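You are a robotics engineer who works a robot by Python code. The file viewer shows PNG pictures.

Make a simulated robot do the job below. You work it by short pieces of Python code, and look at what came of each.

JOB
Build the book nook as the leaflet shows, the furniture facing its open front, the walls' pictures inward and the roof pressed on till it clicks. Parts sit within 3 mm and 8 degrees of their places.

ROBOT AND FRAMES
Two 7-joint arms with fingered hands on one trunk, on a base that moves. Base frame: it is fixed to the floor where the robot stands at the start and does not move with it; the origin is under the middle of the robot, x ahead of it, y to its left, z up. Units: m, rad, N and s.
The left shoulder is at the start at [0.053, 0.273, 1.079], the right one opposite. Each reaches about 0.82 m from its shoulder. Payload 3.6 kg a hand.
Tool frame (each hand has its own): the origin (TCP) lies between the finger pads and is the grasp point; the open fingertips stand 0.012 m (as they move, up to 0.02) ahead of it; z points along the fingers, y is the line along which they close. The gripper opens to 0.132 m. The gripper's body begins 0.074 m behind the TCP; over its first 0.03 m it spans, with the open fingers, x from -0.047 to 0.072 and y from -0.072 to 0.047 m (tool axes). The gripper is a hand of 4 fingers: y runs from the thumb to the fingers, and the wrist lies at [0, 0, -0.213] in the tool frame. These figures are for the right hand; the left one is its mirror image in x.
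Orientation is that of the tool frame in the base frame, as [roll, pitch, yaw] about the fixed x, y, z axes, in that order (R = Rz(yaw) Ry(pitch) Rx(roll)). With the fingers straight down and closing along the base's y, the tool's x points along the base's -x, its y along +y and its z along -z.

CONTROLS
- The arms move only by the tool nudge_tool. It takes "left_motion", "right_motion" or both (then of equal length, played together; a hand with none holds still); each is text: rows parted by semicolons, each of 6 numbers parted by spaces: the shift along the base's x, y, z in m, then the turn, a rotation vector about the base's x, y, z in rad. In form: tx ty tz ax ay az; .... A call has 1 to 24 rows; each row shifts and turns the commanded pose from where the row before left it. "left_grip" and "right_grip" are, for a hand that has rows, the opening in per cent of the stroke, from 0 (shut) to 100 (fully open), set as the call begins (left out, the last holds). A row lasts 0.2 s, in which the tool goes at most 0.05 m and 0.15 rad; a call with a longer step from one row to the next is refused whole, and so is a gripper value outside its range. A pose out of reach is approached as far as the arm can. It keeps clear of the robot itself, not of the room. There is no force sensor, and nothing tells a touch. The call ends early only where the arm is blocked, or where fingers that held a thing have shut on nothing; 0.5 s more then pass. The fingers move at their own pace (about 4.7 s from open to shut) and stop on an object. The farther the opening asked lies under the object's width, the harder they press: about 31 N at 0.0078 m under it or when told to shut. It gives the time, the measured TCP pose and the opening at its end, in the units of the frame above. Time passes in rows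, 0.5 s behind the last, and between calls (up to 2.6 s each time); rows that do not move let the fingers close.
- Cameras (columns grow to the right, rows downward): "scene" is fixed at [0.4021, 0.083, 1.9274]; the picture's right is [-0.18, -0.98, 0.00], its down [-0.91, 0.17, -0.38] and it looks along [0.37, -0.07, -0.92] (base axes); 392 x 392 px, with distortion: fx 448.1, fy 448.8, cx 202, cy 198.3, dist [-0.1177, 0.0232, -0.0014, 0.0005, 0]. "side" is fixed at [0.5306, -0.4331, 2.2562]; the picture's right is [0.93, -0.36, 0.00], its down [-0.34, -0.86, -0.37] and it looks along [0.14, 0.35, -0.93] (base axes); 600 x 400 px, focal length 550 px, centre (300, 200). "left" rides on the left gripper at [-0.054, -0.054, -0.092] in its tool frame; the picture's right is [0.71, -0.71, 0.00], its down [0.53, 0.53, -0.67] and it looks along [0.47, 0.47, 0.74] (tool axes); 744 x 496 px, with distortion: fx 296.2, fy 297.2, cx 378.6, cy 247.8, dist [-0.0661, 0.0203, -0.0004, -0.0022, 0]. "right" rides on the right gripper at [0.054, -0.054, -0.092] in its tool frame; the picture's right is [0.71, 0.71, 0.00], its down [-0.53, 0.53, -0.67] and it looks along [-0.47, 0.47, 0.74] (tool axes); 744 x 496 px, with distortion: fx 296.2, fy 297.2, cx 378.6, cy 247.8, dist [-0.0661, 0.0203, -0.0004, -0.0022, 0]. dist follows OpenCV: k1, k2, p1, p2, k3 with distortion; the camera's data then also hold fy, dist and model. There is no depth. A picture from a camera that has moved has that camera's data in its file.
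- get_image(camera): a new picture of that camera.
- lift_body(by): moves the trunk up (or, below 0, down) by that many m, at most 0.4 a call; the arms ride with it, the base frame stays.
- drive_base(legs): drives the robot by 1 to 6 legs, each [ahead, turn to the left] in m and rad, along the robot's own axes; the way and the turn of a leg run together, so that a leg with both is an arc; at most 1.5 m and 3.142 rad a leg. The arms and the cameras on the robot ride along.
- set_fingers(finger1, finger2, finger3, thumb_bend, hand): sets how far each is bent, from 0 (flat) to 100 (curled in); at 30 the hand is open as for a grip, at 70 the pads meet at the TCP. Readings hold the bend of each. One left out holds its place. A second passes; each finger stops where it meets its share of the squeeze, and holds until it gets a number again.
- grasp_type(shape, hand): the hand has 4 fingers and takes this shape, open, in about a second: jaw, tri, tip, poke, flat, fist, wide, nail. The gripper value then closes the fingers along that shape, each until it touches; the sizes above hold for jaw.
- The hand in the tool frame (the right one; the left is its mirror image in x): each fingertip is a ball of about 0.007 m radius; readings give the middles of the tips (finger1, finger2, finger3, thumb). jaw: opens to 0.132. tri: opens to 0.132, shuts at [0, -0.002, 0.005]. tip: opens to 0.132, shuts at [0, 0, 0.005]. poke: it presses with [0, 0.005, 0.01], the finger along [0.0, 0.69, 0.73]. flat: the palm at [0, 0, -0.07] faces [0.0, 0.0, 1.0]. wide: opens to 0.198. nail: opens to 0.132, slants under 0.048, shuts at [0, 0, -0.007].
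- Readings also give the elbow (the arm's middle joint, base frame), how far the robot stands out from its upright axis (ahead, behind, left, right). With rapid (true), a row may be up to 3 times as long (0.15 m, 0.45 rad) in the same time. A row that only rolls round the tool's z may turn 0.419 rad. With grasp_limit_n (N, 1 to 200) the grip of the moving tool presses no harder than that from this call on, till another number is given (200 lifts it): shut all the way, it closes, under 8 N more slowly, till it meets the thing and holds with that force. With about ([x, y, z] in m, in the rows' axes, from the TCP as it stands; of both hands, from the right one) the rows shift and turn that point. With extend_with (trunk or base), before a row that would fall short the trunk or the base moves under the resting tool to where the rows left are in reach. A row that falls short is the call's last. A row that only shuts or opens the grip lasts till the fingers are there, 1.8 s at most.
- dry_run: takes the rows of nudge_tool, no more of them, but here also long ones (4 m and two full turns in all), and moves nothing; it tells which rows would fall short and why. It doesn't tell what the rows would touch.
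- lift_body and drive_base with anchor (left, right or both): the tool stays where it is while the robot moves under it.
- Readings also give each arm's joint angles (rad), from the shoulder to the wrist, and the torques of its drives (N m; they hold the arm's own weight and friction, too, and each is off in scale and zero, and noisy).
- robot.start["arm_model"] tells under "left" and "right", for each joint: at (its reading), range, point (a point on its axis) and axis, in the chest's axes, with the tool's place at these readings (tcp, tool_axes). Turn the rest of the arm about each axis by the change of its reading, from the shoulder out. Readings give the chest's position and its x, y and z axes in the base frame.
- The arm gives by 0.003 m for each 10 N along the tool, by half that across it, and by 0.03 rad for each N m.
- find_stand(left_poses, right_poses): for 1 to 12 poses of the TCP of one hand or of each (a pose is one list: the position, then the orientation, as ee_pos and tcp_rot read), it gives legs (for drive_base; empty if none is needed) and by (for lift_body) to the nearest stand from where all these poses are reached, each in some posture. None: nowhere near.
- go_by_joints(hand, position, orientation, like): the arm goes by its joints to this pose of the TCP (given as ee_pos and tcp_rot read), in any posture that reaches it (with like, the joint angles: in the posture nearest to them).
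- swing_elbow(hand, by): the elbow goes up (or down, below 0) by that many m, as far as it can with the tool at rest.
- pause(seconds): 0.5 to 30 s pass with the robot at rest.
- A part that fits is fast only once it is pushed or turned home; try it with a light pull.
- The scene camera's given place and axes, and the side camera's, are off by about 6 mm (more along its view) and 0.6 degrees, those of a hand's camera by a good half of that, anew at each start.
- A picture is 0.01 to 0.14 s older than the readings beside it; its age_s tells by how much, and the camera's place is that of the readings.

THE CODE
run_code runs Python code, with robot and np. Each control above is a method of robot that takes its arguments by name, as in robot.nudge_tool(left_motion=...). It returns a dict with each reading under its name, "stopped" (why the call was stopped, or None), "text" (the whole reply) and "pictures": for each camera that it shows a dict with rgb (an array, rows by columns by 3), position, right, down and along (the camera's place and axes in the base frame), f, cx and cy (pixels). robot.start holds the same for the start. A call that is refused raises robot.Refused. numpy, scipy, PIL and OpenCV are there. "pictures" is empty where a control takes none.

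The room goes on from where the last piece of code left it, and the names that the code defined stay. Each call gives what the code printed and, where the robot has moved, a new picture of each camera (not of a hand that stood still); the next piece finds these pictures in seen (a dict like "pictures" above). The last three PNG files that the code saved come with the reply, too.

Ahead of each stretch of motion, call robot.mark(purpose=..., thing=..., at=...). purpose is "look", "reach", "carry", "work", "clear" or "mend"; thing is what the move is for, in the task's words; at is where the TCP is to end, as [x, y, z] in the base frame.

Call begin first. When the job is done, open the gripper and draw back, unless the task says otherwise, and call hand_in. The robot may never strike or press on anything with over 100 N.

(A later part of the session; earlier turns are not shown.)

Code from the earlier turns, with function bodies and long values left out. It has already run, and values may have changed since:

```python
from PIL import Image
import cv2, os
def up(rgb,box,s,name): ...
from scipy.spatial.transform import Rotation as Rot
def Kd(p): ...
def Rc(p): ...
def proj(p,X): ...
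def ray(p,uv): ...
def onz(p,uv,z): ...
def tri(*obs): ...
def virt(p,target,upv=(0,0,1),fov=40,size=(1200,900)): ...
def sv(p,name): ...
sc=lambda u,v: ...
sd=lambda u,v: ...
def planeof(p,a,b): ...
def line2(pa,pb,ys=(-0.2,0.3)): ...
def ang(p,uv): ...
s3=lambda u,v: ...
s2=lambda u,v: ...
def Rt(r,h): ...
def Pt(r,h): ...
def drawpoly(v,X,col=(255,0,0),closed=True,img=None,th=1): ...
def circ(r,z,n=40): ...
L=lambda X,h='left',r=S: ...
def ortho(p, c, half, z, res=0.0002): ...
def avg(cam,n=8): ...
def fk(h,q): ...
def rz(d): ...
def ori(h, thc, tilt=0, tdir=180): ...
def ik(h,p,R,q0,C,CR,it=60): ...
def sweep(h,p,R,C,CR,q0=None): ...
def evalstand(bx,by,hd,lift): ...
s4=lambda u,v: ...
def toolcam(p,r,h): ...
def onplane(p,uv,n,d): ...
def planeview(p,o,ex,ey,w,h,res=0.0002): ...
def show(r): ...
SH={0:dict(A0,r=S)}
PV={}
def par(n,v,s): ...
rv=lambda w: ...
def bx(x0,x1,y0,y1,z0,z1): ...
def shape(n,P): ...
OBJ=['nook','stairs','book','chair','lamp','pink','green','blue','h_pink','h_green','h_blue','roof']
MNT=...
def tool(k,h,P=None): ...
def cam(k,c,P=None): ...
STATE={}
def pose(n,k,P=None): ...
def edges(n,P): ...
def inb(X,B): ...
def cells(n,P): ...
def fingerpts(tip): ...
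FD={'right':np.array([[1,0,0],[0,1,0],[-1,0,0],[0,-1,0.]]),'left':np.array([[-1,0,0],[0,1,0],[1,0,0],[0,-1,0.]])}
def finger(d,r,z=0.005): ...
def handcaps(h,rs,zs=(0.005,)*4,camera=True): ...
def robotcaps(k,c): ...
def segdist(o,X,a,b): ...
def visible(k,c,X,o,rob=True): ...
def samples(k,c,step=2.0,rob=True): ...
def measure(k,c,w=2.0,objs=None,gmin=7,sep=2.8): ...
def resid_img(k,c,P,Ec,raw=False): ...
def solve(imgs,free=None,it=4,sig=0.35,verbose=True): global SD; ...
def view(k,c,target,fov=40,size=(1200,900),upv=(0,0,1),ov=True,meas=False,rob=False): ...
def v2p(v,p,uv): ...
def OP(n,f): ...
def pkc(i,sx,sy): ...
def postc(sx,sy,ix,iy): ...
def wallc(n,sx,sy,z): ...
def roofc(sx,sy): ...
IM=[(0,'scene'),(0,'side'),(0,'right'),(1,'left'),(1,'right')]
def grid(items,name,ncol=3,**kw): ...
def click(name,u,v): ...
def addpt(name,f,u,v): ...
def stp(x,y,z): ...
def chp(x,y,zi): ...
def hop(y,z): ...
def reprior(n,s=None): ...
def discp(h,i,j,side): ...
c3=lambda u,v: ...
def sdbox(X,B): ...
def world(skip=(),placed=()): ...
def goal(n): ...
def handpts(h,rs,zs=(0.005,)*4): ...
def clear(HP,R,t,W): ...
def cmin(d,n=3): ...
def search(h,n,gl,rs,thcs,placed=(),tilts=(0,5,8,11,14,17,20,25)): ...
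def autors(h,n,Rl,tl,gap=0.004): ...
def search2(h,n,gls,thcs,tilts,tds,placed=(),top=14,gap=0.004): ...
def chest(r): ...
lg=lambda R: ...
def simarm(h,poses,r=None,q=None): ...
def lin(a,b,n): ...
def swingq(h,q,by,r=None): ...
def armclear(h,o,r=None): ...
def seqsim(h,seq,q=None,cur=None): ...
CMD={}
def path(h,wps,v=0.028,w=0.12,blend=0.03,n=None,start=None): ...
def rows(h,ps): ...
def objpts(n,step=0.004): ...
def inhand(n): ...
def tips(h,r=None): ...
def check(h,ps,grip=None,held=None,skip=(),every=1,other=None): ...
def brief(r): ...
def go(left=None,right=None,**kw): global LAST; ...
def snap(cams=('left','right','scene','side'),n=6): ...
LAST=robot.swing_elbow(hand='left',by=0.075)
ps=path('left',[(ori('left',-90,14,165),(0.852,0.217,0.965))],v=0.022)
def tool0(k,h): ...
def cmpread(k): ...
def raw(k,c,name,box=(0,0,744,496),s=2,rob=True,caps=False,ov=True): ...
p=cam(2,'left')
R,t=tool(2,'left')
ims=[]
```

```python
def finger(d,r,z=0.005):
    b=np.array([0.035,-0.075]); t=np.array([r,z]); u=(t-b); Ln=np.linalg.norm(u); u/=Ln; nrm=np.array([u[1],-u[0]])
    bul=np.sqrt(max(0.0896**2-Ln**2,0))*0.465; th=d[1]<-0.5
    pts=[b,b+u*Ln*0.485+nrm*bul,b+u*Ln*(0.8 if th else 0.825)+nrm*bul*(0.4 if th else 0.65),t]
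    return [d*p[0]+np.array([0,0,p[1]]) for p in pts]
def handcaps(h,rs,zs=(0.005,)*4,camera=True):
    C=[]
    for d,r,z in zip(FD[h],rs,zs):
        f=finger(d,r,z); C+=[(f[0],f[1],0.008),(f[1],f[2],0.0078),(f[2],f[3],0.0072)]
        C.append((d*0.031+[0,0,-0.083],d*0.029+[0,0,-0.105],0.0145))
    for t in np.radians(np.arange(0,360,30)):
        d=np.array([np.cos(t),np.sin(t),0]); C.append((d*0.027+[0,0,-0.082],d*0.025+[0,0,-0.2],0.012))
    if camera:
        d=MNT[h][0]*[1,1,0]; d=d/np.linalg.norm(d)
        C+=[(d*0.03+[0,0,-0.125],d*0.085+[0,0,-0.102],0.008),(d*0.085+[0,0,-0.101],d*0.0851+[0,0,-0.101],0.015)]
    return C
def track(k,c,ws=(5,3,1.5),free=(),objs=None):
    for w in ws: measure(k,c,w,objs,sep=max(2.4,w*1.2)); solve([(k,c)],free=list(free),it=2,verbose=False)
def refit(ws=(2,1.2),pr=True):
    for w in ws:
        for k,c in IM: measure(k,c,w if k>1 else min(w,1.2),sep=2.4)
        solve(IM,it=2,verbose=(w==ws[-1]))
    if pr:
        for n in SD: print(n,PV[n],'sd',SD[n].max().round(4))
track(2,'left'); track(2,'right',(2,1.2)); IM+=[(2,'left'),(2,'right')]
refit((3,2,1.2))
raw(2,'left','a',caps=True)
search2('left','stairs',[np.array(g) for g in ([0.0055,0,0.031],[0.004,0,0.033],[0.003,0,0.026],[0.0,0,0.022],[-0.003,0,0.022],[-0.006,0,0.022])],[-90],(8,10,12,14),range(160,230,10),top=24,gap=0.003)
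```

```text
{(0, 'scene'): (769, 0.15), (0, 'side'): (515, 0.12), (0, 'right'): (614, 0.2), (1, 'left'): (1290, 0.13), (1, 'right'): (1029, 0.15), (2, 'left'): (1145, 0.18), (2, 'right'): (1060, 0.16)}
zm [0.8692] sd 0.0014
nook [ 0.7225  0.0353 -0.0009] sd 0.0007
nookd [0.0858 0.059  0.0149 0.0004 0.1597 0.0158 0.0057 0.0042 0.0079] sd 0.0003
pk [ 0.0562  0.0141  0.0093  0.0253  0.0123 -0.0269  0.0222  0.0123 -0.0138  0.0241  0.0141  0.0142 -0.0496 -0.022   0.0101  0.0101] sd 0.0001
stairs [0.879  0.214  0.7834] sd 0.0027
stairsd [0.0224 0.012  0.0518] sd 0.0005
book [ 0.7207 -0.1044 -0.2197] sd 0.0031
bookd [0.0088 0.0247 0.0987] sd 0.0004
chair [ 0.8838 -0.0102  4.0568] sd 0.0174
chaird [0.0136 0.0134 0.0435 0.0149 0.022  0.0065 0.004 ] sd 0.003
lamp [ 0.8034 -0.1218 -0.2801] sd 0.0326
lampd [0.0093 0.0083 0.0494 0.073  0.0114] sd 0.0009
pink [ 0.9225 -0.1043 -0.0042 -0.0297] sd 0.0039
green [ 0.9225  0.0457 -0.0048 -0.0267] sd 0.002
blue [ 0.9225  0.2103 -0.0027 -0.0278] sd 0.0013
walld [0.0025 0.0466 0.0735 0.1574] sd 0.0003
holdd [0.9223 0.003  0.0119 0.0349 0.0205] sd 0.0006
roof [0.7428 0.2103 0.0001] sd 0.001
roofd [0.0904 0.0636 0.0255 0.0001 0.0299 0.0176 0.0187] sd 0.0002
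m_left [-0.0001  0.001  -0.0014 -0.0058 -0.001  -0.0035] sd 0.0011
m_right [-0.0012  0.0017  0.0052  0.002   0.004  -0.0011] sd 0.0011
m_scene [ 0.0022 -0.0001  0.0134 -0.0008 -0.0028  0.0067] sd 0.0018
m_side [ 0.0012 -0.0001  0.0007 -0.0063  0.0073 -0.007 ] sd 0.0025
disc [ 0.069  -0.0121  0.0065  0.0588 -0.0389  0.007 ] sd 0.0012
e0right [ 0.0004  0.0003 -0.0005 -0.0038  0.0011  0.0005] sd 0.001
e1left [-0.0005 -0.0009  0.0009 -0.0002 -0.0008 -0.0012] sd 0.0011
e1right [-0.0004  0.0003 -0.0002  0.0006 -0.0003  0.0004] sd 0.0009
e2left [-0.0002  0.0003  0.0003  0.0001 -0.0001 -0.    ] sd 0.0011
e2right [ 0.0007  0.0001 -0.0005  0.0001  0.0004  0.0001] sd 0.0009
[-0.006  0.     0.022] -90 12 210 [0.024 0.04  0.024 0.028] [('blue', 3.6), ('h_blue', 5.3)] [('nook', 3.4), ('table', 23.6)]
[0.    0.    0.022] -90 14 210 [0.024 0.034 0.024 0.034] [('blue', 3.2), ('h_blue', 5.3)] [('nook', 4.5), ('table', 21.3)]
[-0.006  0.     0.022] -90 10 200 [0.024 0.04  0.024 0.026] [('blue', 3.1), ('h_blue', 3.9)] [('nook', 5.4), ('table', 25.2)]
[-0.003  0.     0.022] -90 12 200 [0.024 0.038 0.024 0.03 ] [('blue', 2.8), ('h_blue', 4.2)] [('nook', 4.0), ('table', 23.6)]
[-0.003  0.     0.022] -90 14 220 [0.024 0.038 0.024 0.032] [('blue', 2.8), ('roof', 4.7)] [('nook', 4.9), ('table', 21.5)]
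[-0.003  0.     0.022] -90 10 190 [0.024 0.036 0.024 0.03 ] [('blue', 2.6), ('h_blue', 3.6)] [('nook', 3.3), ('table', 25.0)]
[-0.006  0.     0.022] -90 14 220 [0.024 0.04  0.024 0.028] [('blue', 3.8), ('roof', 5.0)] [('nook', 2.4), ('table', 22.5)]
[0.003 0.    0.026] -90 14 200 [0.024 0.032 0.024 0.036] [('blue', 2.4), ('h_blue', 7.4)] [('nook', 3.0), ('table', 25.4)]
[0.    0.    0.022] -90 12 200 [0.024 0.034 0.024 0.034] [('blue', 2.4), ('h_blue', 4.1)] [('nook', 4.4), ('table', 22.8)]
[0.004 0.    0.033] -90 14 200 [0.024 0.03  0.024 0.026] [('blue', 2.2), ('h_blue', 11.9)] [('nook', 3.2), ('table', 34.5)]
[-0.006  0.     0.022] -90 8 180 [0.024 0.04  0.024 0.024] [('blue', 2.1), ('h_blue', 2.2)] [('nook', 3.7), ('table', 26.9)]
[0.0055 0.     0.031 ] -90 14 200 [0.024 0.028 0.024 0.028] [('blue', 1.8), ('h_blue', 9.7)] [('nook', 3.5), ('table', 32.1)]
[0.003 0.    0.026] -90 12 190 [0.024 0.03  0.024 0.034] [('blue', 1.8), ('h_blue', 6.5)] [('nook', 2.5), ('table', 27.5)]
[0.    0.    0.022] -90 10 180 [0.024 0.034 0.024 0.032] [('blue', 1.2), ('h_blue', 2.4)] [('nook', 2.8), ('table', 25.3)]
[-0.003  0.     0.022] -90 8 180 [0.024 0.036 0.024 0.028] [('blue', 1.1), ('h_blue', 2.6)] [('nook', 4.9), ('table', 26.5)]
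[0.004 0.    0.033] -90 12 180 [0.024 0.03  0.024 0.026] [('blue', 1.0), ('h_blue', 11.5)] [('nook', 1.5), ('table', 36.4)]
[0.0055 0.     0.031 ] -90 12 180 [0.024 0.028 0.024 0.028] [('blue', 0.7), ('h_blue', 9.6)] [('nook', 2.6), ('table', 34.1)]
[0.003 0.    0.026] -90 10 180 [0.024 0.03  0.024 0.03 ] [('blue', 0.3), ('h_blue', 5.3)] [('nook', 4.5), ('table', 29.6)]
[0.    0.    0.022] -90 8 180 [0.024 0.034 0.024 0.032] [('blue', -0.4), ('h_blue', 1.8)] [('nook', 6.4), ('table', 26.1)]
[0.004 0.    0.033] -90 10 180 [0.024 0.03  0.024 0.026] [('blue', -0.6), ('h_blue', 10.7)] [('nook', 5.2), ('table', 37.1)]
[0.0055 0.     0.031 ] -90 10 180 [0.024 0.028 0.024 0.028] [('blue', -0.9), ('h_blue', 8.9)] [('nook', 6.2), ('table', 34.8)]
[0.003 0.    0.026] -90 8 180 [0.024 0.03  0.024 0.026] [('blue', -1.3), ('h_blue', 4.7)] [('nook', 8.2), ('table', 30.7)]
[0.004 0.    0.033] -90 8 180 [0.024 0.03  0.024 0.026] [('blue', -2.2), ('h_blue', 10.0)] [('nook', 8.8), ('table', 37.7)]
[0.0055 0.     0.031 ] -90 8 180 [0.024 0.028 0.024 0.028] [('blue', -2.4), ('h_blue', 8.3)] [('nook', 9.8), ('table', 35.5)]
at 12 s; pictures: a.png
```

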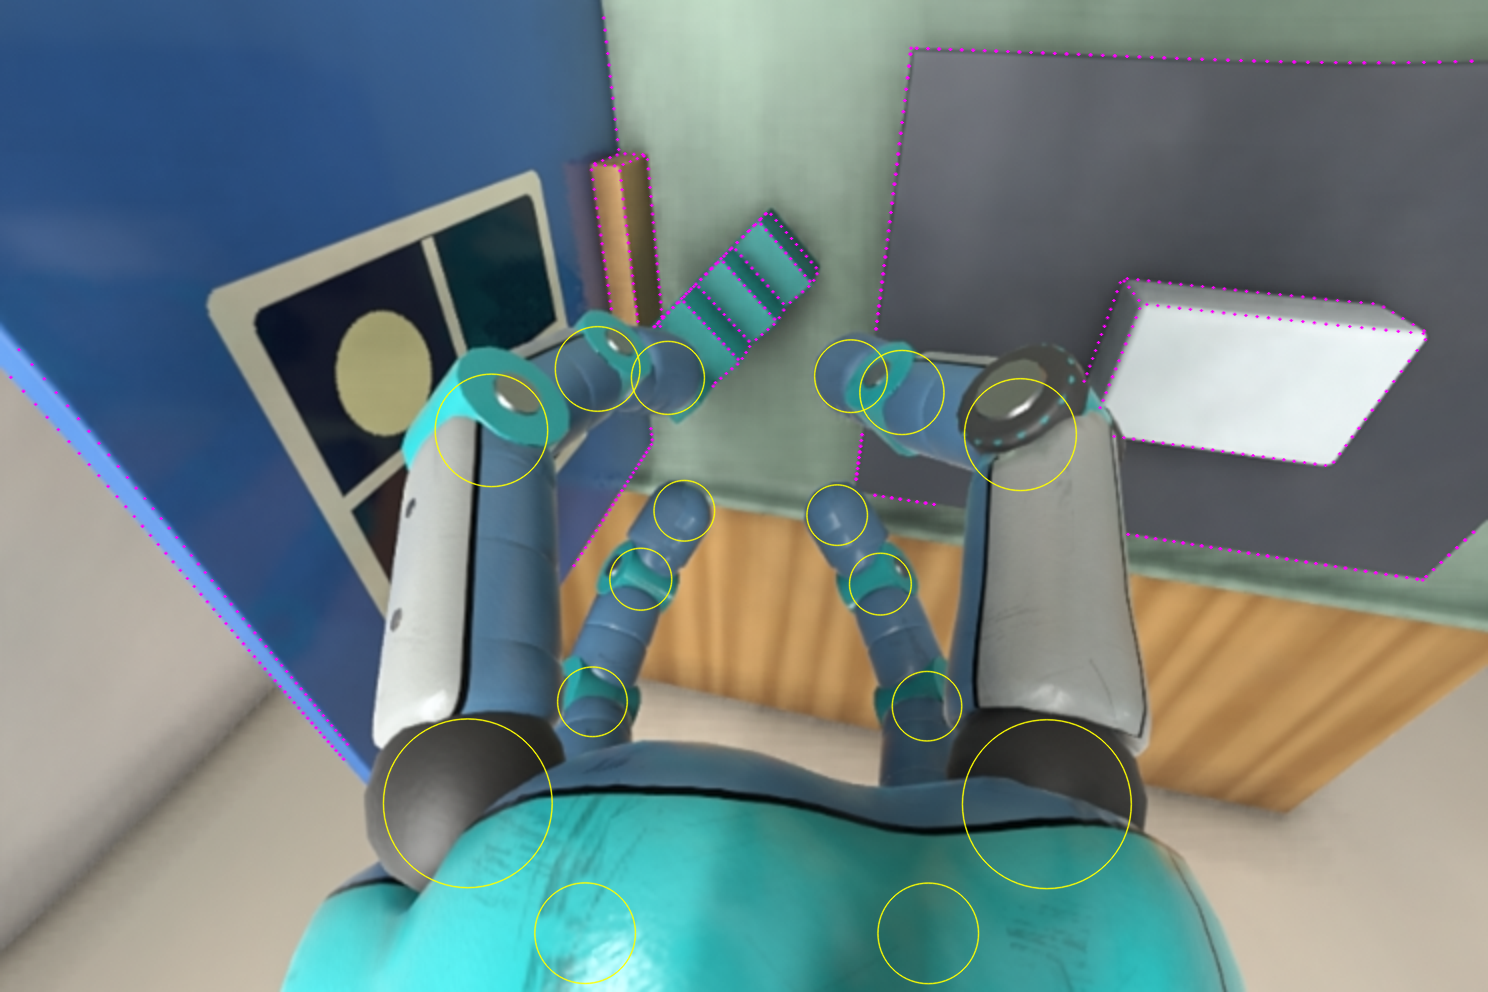

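```python
Ro,to=pose('stairs',None); Rg=ori('left',-90,15,203); gl=np.array([0.0045,0,0.032]); tg=to+Ro@gl-Rg[:,2]*0.005
ps=path('left',[(Rg,tg+[-0.003,-0.002,0.03]),(Rg,tg)],v=0.009,blend=0.008)
check('left',ps,grip=33)
Rn,tn=goal('stairs'); R2=Rn@Ro.T@Rg; t2=tn+Rn@gl-R2[:,2]*0.005
for dz in (0,0.01,0.02,0.04,0.06,0.1): print(dz,cmin(clear(handpts('left',[0.024,0.029,0.024,0.029]),R2,t2+[0,0,dz],world(('stairs',)))))
print(robot.dry_run(left_motion=rows('left',ps))['text'])
```

```text
0 [0.854 0.217 0.963] el [0.613 0.375 1.328] [('blue', 28.2), ('stairs', 33.6), ('nook', 37.2)] 
1 [0.858 0.216 0.958] el [0.619 0.368 1.327] [('blue', 23.5), ('stairs', 29.2), ('nook', 34.3)] 
2 [0.864 0.216 0.952] el [0.626 0.359 1.324] [('blue', 18.2), ('stairs', 23.5), ('nook', 32.8)] 
3 [0.869 0.215 0.945] el [0.633 0.349 1.321] [('blue', 12.8), ('stairs', 18.1), ('nook', 34.0)] 
4 [0.875 0.215 0.939] el [0.639 0.34  1.317] [('blue', 7.6), ('stairs', 12.9), ('roof', 32.4)] 
5 [0.878 0.215 0.932] el [0.644 0.334 1.313] [('blue', 4.5), ('stairs', 7.3), ('roof', 29.0)] 
6 [0.879 0.216 0.924] el [0.647 0.332 1.308] [('stairs', 2.1), ('blue', 3.5), ('roof', 25.0)] 
7 [0.88  0.216 0.916] el [0.649 0.331 1.302] [('stairs', 1.7), ('blue', 3.0), ('h_blue', 17.9)] 
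8 [0.881 0.216 0.909] el [0.651 0.329 1.298] [('stairs', 2.5), ('blue', 2.5), ('h_blue', 11.8)] 
9 [0.881 0.217 0.906] el [0.651 0.329 1.296] [('blue', 2.3), ('stairs', 2.8), ('h_blue', 8.8)] 
q [ 1.77  0.82 -2.18  1.56 -1.49  0.76 -1.35] q7 range -1.46 -1.35 q6 max 0.8 q3 min -2.18
0 [('nook', 3.5), ('table', 32.3), ('book', 36.7)]
0.01 [('nook', 3.5), ('book', 36.7), ('table', 42.3)]
0.02 [('nook', 3.5), ('book', 37.8), ('table', 52.3)]
0.04 [('nook', 4.4), ('book', 44.0), ('table', 72.3)]
0.06 [('nook', 16.0), ('book', 50.4), ('table', 92.3)]
0.1 [('nook', 16.0), ('book', 75.0), ('lamp', 129.1)]
every row is in reach
left fingertips at the last pose, as now bent (base frame): [[0.898, 0.199, 0.905], [0.897, 0.234, 0.908], [0.863, 0.235, 0.9], [0.864, 0.2, 0.896]]
at 12 s; pictures: scene, side
```

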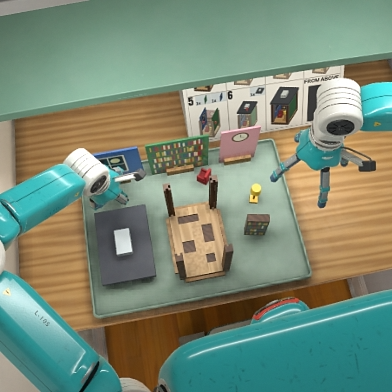

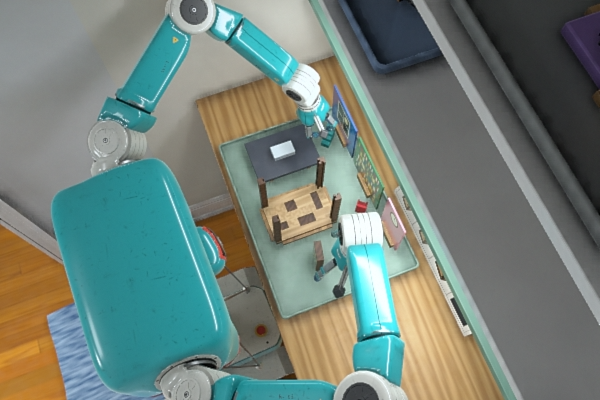

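```python
def rebase(k,h,g=1.0,gr=0.0):
    R,t=tool(k,h); Rc_,tc_=CMD[h]; print('rebase',h,((t-tc_)*1000).round(1),lg(R@Rc_.T).round(4))
    CMD[h]=(rv(gr*lg(R@Rc_.T))@Rc_,tc_+g*(t-tc_))
rebase(2,'left',0.7)
ps=path('left',[(Rg,tg+[-0.0015,-0.001,0.034]),(Rg,tg)],v=0.008,blend=0.008)
robot.mark(purpose="reach",thing="stairs",at=list(tg))
go(left=ps,left_grip=35,grasp_limit_n=20)
k=snap(('left','scene','side')); track(k,'left',(3,1.5)); rebase(k,'left',0)
raw(k,'left','a',caps=True)
```

```text
rebase left [-1.3 -0.6  1.2] [-0.0004 -0.0019 -0.0029]
t 14.2 stopped: None chest z 1.1988
left pos [0.8813, 0.2172, 0.9059] err mm [ 0.3  0.5 -0.1] rot [ 0.002 -0.002 -0.   ] w 0.0466 bend [56.0, 56.0, 56.0, 56.0] tips r [0.0302 0.0299 0.0296 0.0295] z [0.0056 0.006  0.0048 0.0047] el [0.6487, 0.3316, 1.2965]
right pos [0.7435, -0.1955, 1.1288] err mm [-1.7 -0.1  0.2] rot [ 0.     0.001 -0.001] w 0.1317 bend [30.0, 30.0, 30.0, 30.0] tips r [0.0721 0.0712 0.0719 0.0726] z [0.0049 0.005  0.0044 0.0048] el [0.6421, -0.4615, 1.3836]
{"left joints allow a turn about the tool's z of": [1.571, -4.363]}
shot 3
rebase left [ 0.1 -0.4  0.5] [ 0.0007 -0.0005 -0.    ]
at 14 s; pictures: scene, left, side, a.png
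```

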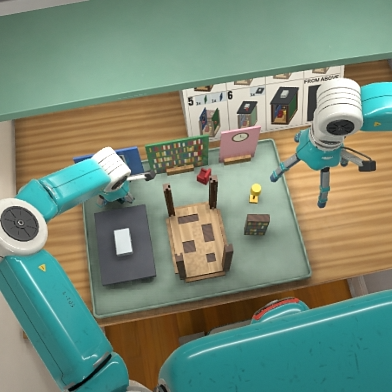

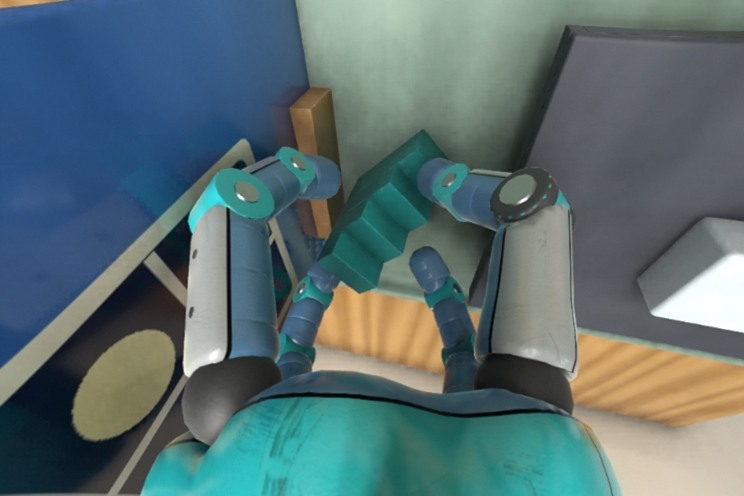

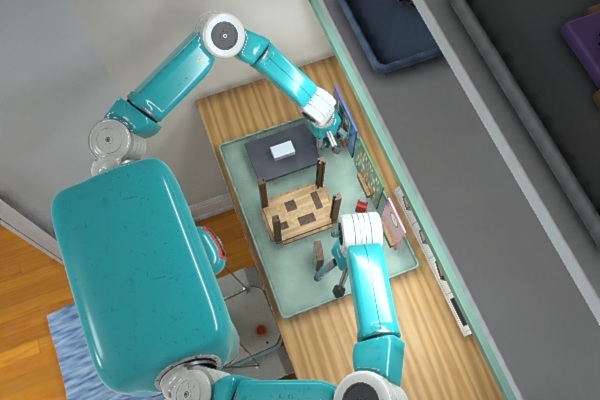

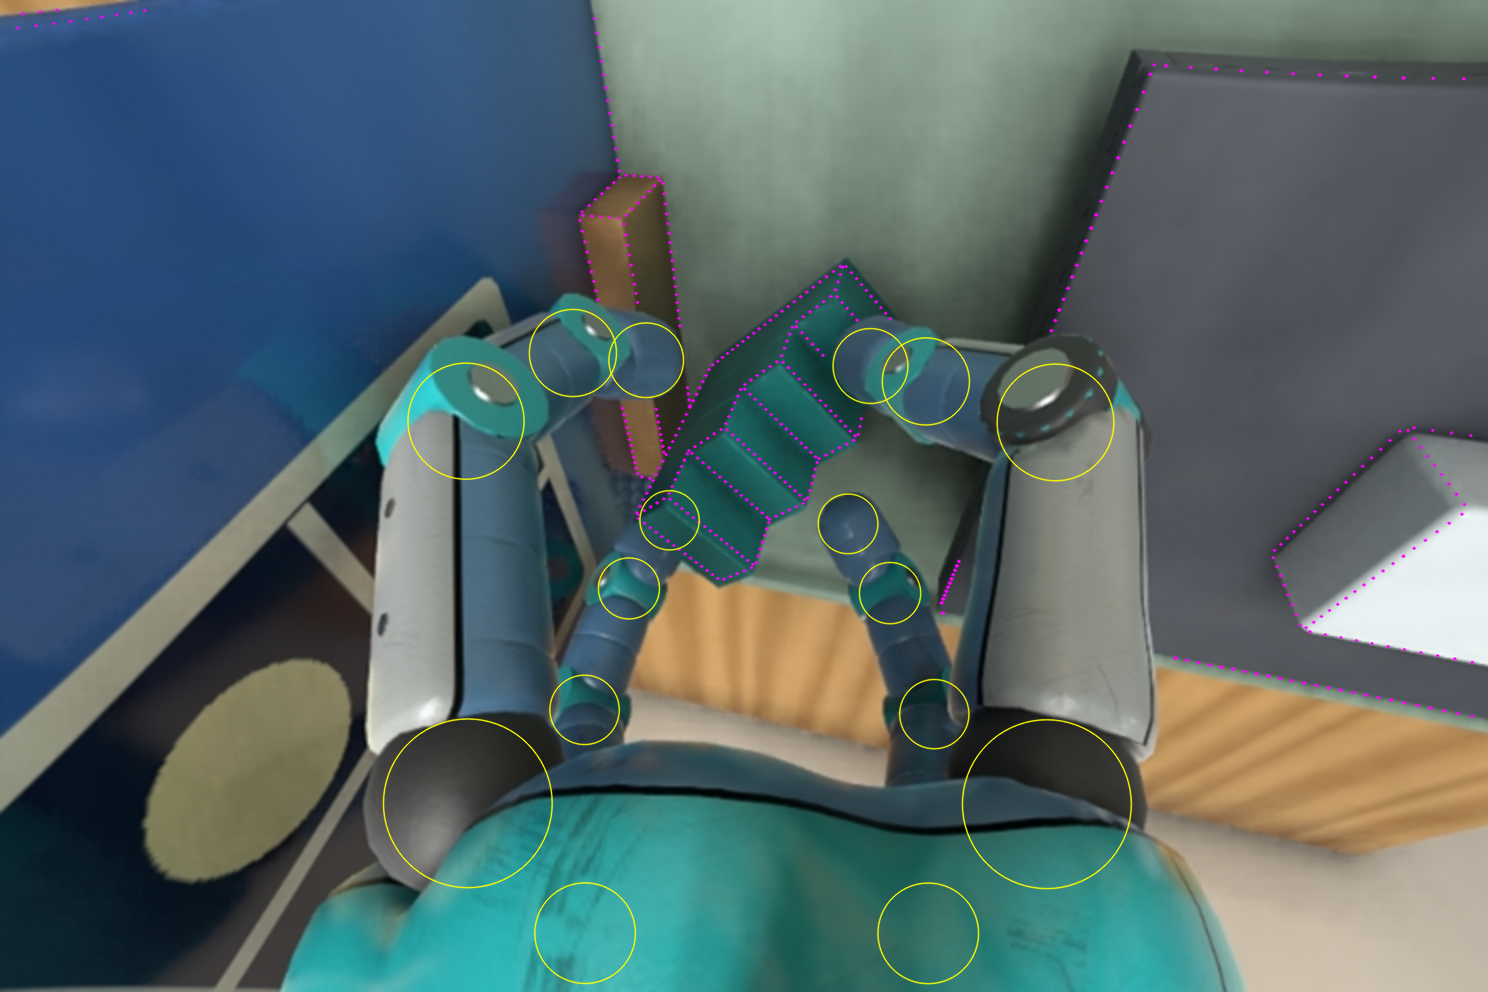

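```python
PV['roofd'][3]=0.006; reprior('roofd',[.003,.003,.003,.0007,.003,.003,.003]); reprior('stairsd'); reprior('walld'); reprior('bookd'); reprior('chaird')
IM+=[(3,'left')]; refit((3,2,1.2),pr=False)
for n in ('zm','stairs','stairsd','roofd','walld','nookd','m_left','e3left'): print(n,PV[n])
def tipsin(n,k,h):
    R,t=tool(k,h); Ro,to=pose(n,k); return (np.array(SH[k]['r'][h+'_fingertips'])@R.T+t-to)@Ro
print(tipsin('stairs',3,'left'))
LAST=robot.set_fingers(finger1=67,finger3=67,hand='left'); brief(LAST)
k=snap(('left',)); track(k,'left',(2,1.2),objs=[o for o in OBJ if o!='stairs'])
raw(k,'left','a',box=(180,80,600,380),s=3,caps=True)
```

```text
{(0, 'scene'): (669, 0.14), (0, 'side'): (423, 0.13), (0, 'right'): (537, 0.21), (1, 'left'): (1077, 0.12), (1, 'right'): (1020, 0.16), (2, 'left'): (1006, 0.2), (2, 'right'): (1053, 0.16), (3, 'left'): (612, 0.21)}
zm [0.8687]
stairs [0.8787 0.2137 0.7716]
stairsd [0.0217 0.0119 0.055 ]
roofd [0.0907 0.0638 0.0255 0.0084 0.03   0.0177 0.0187]
walld [0.0025 0.0466 0.0735 0.1578]
nookd [0.086  0.0591 0.0149 0.0004 0.1599 0.0159 0.0057 0.0043 0.0079]
m_left [-0.0001  0.0009 -0.0016 -0.0061 -0.0008 -0.0038]
e3left [ 0.0001 -0.0006  0.0002  0.0006 -0.0004 -0.0002]
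[[ 0.0061 -0.03    0.0353]
 [ 0.0343  0.0005  0.039 ]
 [ 0.0042  0.0296  0.0298]
 [-0.0236 -0.0007  0.0259]]
t 15.5 stopped: None chest z 1.1988
left pos [0.8813, 0.2173, 0.9062] err mm [0.3 0.6 0.2] rot [ 0.002 -0.002 -0.   ] w 0.0191 bend [63.0, 56.0, 63.0, 56.0] tips r [0.0168 0.0299 0.0173 0.0295] z [0.0065 0.006  0.0067 0.0047] el [0.6487, 0.3316, 1.2965]
right pos [0.7434, -0.1955, 1.1289] err mm [-1.8 -0.1  0.3] rot [ 0.     0.001 -0.001] w 0.1317 bend [30.0, 30.0, 30.0, 30.0] tips r [0.0721 0.0712 0.0719 0.0726] z [0.0049 0.005  0.0044 0.0048] el [0.6421, -0.4615, 1.3836]
shot 4
at 15 s; pictures: scene, left, side, a.png
```

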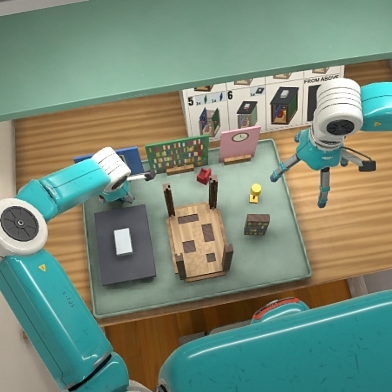

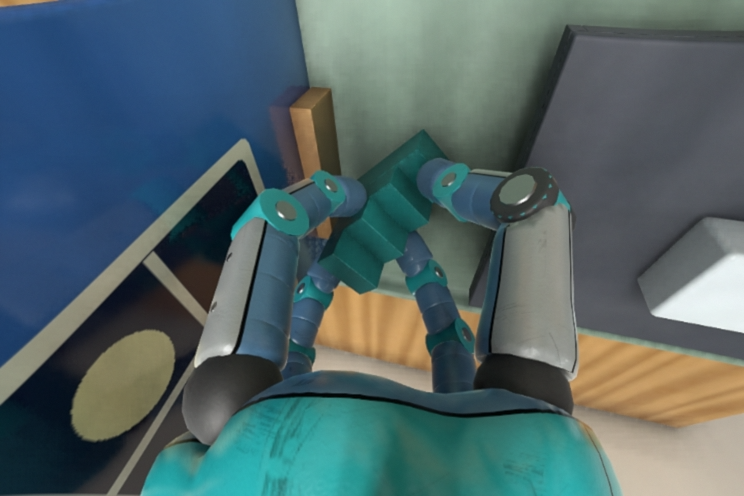

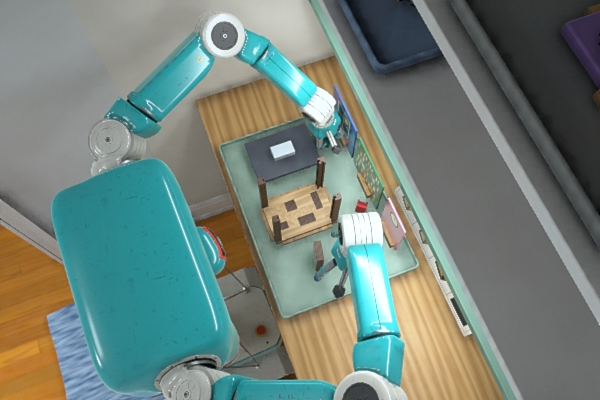

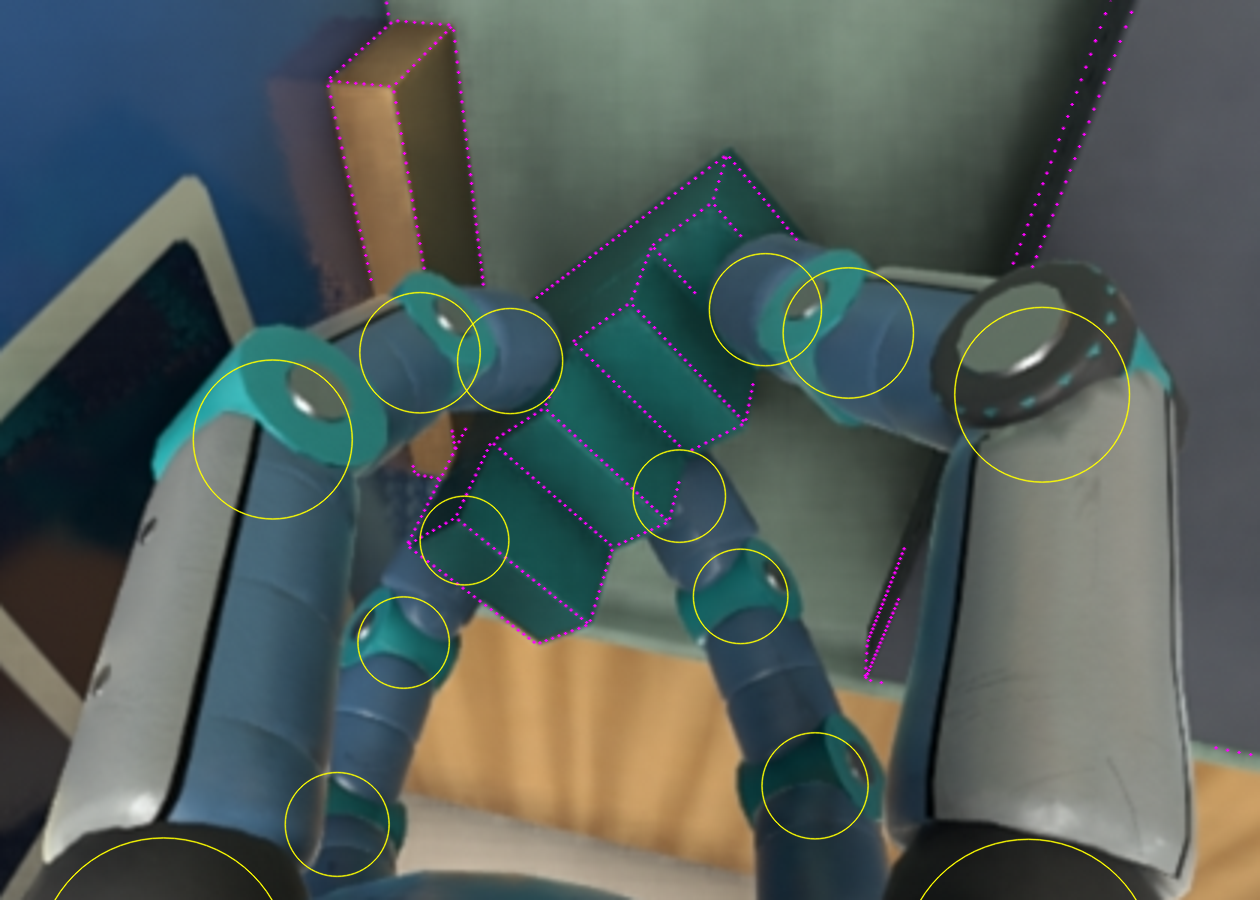

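```python
NS=[0]
def setstate(n,fr,k,sp=0.003,sr=0.08,R=None,t=None):
    if R is None: R,t=pose(n,k)
    if fr in MNT: Rh,th=tool(k,fr); R,t=Rh.T@R,Rh.T@(t-th)
    NS[0]+=1; nm='s%d_%s_'%(NS[0],n); par(nm,np.r_[t,0,0,0],np.r_[np.broadcast_to(sp,3),np.broadcast_to(sr,3)])
    STATE[n]=(fr,nm,R); SH[k]['state']=dict(STATE); return nm
nm=setstate('stairs','left',4)
def handfor(n,dz=0,G=None):
    Rl,tl=inhand(n); Rn,tn=goal(n) if G is None else G; R=Rn@Rl.T; return R,tn-R@tl+[0,0,dz]
R2,t2=handfor('stairs'); Rg,tg=CMD['left']; print(t2)
mix=lambda Ra,Rb,s:rv(lg(Rb@Ra.T)*s)@Ra
ps=path('left',[(Rg,tg+[-0.004,-0.002,0.03]),(mix(Rg,R2,0.1),(0.862,0.18,1.03)),(mix(Rg,R2,0.5),(0.825,0.11,1.115)),(mix(Rg,R2,0.9),(0.76,0.04,1.10)),(R2,t2+[0,0,0.11]),(R2,t2+[0,0,0.062])],v=0.024,blend=0.025)
check('left',ps,held='stairs')
print(robot.dry_run(left_motion=rows('left',ps))['text'])
```

```text
[0.7389 0.0093 0.9204]
0 [0.88  0.216 0.915] el [0.649 0.332 1.3  ] [('blue', 4.0), ('h_blue', 20.0), ('roof', 20.4)] [('table', 8.8), ('h_blue', 9.4)]
1 [0.877 0.213 0.932] el [0.644 0.335 1.311] [('blue', 5.8), ('roof', 29.2), ('h_blue', 35.9)] [('h_blue', 13.1), ('roof', 17.7)]
2 [0.874 0.208 0.954] el [0.638 0.337 1.325] [('blue', 8.1), ('nook', 30.2), ('roof', 45.8)] [('blue', 21.7), ('roof', 26.9)]
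3 [0.871 0.2   0.976] el [0.633 0.337 1.338] [('blue', 10.4), ('nook', 28.4), ('green', 46.4)] [('blue', 24.4), ('roof', 45.7)]
4 [0.867 0.192 0.997] el [0.627 0.337 1.35 ] [('blue', 12.8), ('nook', 38.0), ('shelf', 38.8)] [('blue', 27.2), ('roof', 66.3)]
5 [0.863 0.184 1.018] el [0.622 0.336 1.361] [('blue', 17.4), ('shelf', 24.1), ('fore', 36.1)] [('blue', 30.7), ('green', 70.4)]
6 [0.858 0.173 1.038] el [0.617 0.335 1.371] [('shelf', 15.8), ('fore', 27.8), ('blue', 28.8)] [('blue', 36.0), ('nook', 64.0)]
7 [0.851 0.159 1.055] el [0.612 0.334 1.38 ] [('shelf', 15.4), ('fore', 27.3), ('nook', 36.4)] [('blue', 42.9), ('nook', 48.8)]
8 [0.844 0.145 1.072] el [0.607 0.332 1.388] [('shelf', 20.6), ('fore', 32.5), ('nook', 33.7)] [('nook', 33.0), ('blue', 51.1)]
9 [0.836 0.131 1.089] el [0.603 0.33  1.396] [('shelf', 28.4), ('nook', 34.1), ('fore', 40.3)] [('nook', 19.3), ('blue', 63.9)]
10 [0.828 0.117 1.104] el [0.6   0.327 1.403] [('shelf', 36.8), ('nook', 43.0), ('fore', 48.7)] [('nook', 23.5), ('green', 78.3)]
11 [0.817 0.102 1.111] el [0.598 0.324 1.408] [('shelf', 48.0), ('nook', 48.8), ('fore', 60.4)] [('nook', 30.3), ('green', 91.8)]
12 [0.802 0.085 1.11 ] el [0.598 0.32  1.41 ] [('nook', 50.0), ('shelf', 62.7), ('fore', 74.7)] [('nook', 28.9), ('green', 104.5)]
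13 [0.786 0.068 1.106] el [0.599 0.314 1.412] [('nook', 47.8), ('shelf', 77.7), ('fore', 89.6)] [('nook', 25.4), ('green', 117.8)]
14 [0.771 0.052 1.102] el [0.601 0.308 1.414] [('nook', 48.2), ('shelf', 92.0), ('fore', 103.8)] [('nook', 25.3), ('green', 131.2)]
15 [0.76  0.038 1.091] el [0.606 0.3   1.412] [('nook', 49.0), ('shelf', 102.8), ('arm', 105.9)] [('nook', 33.8), ('book', 134.5)]
16 [0.752 0.028 1.073] el [0.613 0.29  1.408] [('nook', 42.2), ('arm', 100.0), ('shelf', 110.0)] [('nook', 33.0), ('book', 115.3)]
17 [0.746 0.019 1.053] el [0.622 0.279 1.401] [('nook', 26.8), ('arm', 96.9), ('book', 109.6)] [('nook', 32.5), ('book', 96.8)]
18 [0.741 0.012 1.031] el [0.63  0.269 1.393] [('nook', 18.2), ('book', 89.5), ('arm', 96.9)] [('nook', 34.7), ('book', 82.3)]
19 [0.739 0.009 1.009] el [0.639 0.261 1.382] [('nook', 16.0), ('book', 71.7), ('arm', 98.3)] [('nook', 36.3), ('book', 75.2)]
20 [0.739 0.009 0.991] el [0.645 0.256 1.373] [('nook', 16.0), ('book', 61.8), ('arm', 102.6)] [('nook', 36.4), ('book', 75.0)]
21 [0.739 0.009 0.982] el [0.648 0.253 1.368] [('nook', 16.0), ('book', 58.1), ('table', 95.0)] [('nook', 36.4), ('book', 75.0)]
q [ 2.04  0.65 -1.99  2.06 -1.62  0.79 -1.38] q7 range -1.66 -1.35 q6 max 1.06 q3 min -2.16
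every row is in reach
left fingertips at the last pose, as now bent (base frame): [[0.74, -0.008, 0.978], [0.769, 0.01, 0.985], [0.74, 0.026, 0.974], [0.711, 0.008, 0.971]]
at 15 s; pictures: scene, side
```

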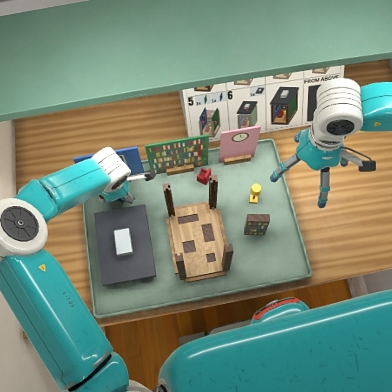

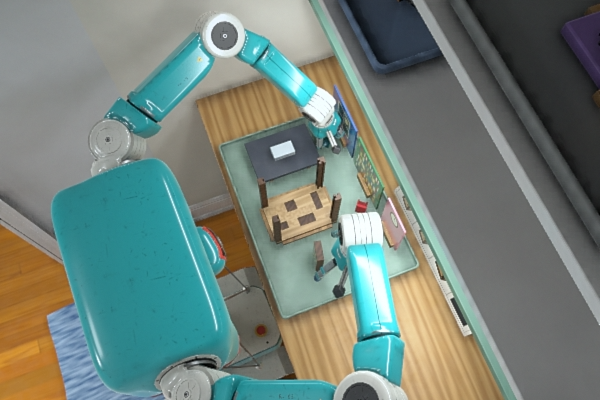

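```python
ps=path('left',[(Rg,tg+[-0.005,-0.002,0.03]),(mix(Rg,R2,0.1),(0.853,0.183,1.03)),(mix(Rg,R2,0.5),(0.818,0.12,1.115)),(mix(Rg,R2,0.9),(0.758,0.04,1.102)),(R2,t2+[0,0,0.11]),(R2,t2+[0,0,0.06])],v=0.024,blend=0.025)
check('left',ps,held='stairs',every=2)
robot.mark(purpose="carry",thing="stairs",at=list(t2))
go(left=ps)
k=snap(); track(k,'left',(4,2,1.2),objs=[o for o in OBJ if o!='stairs']); rebase(k,'left',0)
raw(k,'left','a',caps=False); sv(view(k,'right',(0.68,-0.02,1.0),60,ov=False),'b.png')
```

```text
0 [0.879 0.216 0.915] el [0.649 0.333 1.3  ] [('blue', 4.3), ('roof', 20.1), ('h_blue', 20.2)] [('table', 8.9), ('h_blue', 9.7)]
2 [0.871 0.208 0.954] el [0.637 0.338 1.326] [('blue', 10.7), ('nook', 28.1), ('roof', 44.9)] [('blue', 24.3), ('roof', 25.7)]
4 [0.861 0.194 0.998] el [0.624 0.34  1.352] [('blue', 19.0), ('nook', 34.9), ('shelf', 42.0)] [('blue', 33.5), ('roof', 66.2)]
6 [0.849 0.176 1.038] el [0.611 0.341 1.375] [('shelf', 23.0), ('fore', 35.0), ('blue', 37.4)] [('blue', 44.8), ('nook', 62.2)]
8 [0.835 0.15  1.074] el [0.601 0.339 1.392] [('shelf', 29.6), ('nook', 37.8), ('fore', 41.5)] [('nook', 33.2), ('blue', 60.3)]
10 [0.819 0.123 1.106] el [0.593 0.335 1.406] [('shelf', 46.1), ('nook', 46.7), ('fore', 58.0)] [('nook', 26.5), ('green', 87.5)]
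12 [0.794 0.088 1.11 ] el [0.593 0.324 1.413] [('nook', 51.8), ('shelf', 70.3), ('fore', 82.6)] [('nook', 29.1), ('green', 111.8)]
14 [0.767 0.052 1.102] el [0.599 0.309 1.416] [('nook', 50.9), ('shelf', 96.3), ('fore', 108.2)] [('nook', 27.5), ('green', 135.7)]
16 [0.75  0.027 1.072] el [0.613 0.289 1.409] [('nook', 41.8), ('arm', 100.5), ('shelf', 111.7)] [('nook', 33.6), ('book', 114.2)]
18 [0.741 0.012 1.03 ] el [0.631 0.268 1.393] [('nook', 17.8), ('book', 88.1), ('arm', 96.7)] [('nook', 35.1), ('book', 81.5)]
20 [0.739 0.009 0.989] el [0.646 0.254 1.373] [('nook', 16.0), ('book', 60.9), ('table', 102.0)] [('nook', 36.4), ('book', 75.0)]
21 [0.739 0.009 0.98 ] el [0.649 0.252 1.367] [('nook', 16.0), ('book', 57.5), ('table', 93.0)] [('nook', 36.4), ('table', 74.5)]
q [ 2.04  0.65 -1.99  2.06 -1.63  0.78 -1.37] q7 range -1.66 -1.35 q6 max 1.06 q3 min -2.16
t 20.4 stopped: None chest z 1.1985
left pos [0.7392, 0.0095, 0.9806] err mm [0.3 0.2 0.2] rot [0.003 0.004 0.004] w 0.0191 bend [63.0, 56.0, 63.0, 56.0] tips r [0.0168 0.0299 0.0173 0.0295] z [0.0065 0.006  0.0067 0.0047] el [0.6468, 0.2481, 1.3707]
right pos [0.7433, -0.1956, 1.1289] err mm [-1.9 -0.2  0.3] rot [ 0.     0.001 -0.001] w 0.1317 bend [30.0, 30.0, 30.0, 30.0] tips r [0.0721 0.0712 0.0719 0.0726] z [0.0049 0.005  0.0044 0.0048] el [0.6421, -0.4615, 1.3836]
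{"left joints allow a turn about the tool's z of": [1.571, -4.363]}
shot 5
rebase left [-0.6  0.   0.9] [0.0001 0.0051 0.0046]
at 20 s; pictures: scene, left, side, a.png, b.png
```

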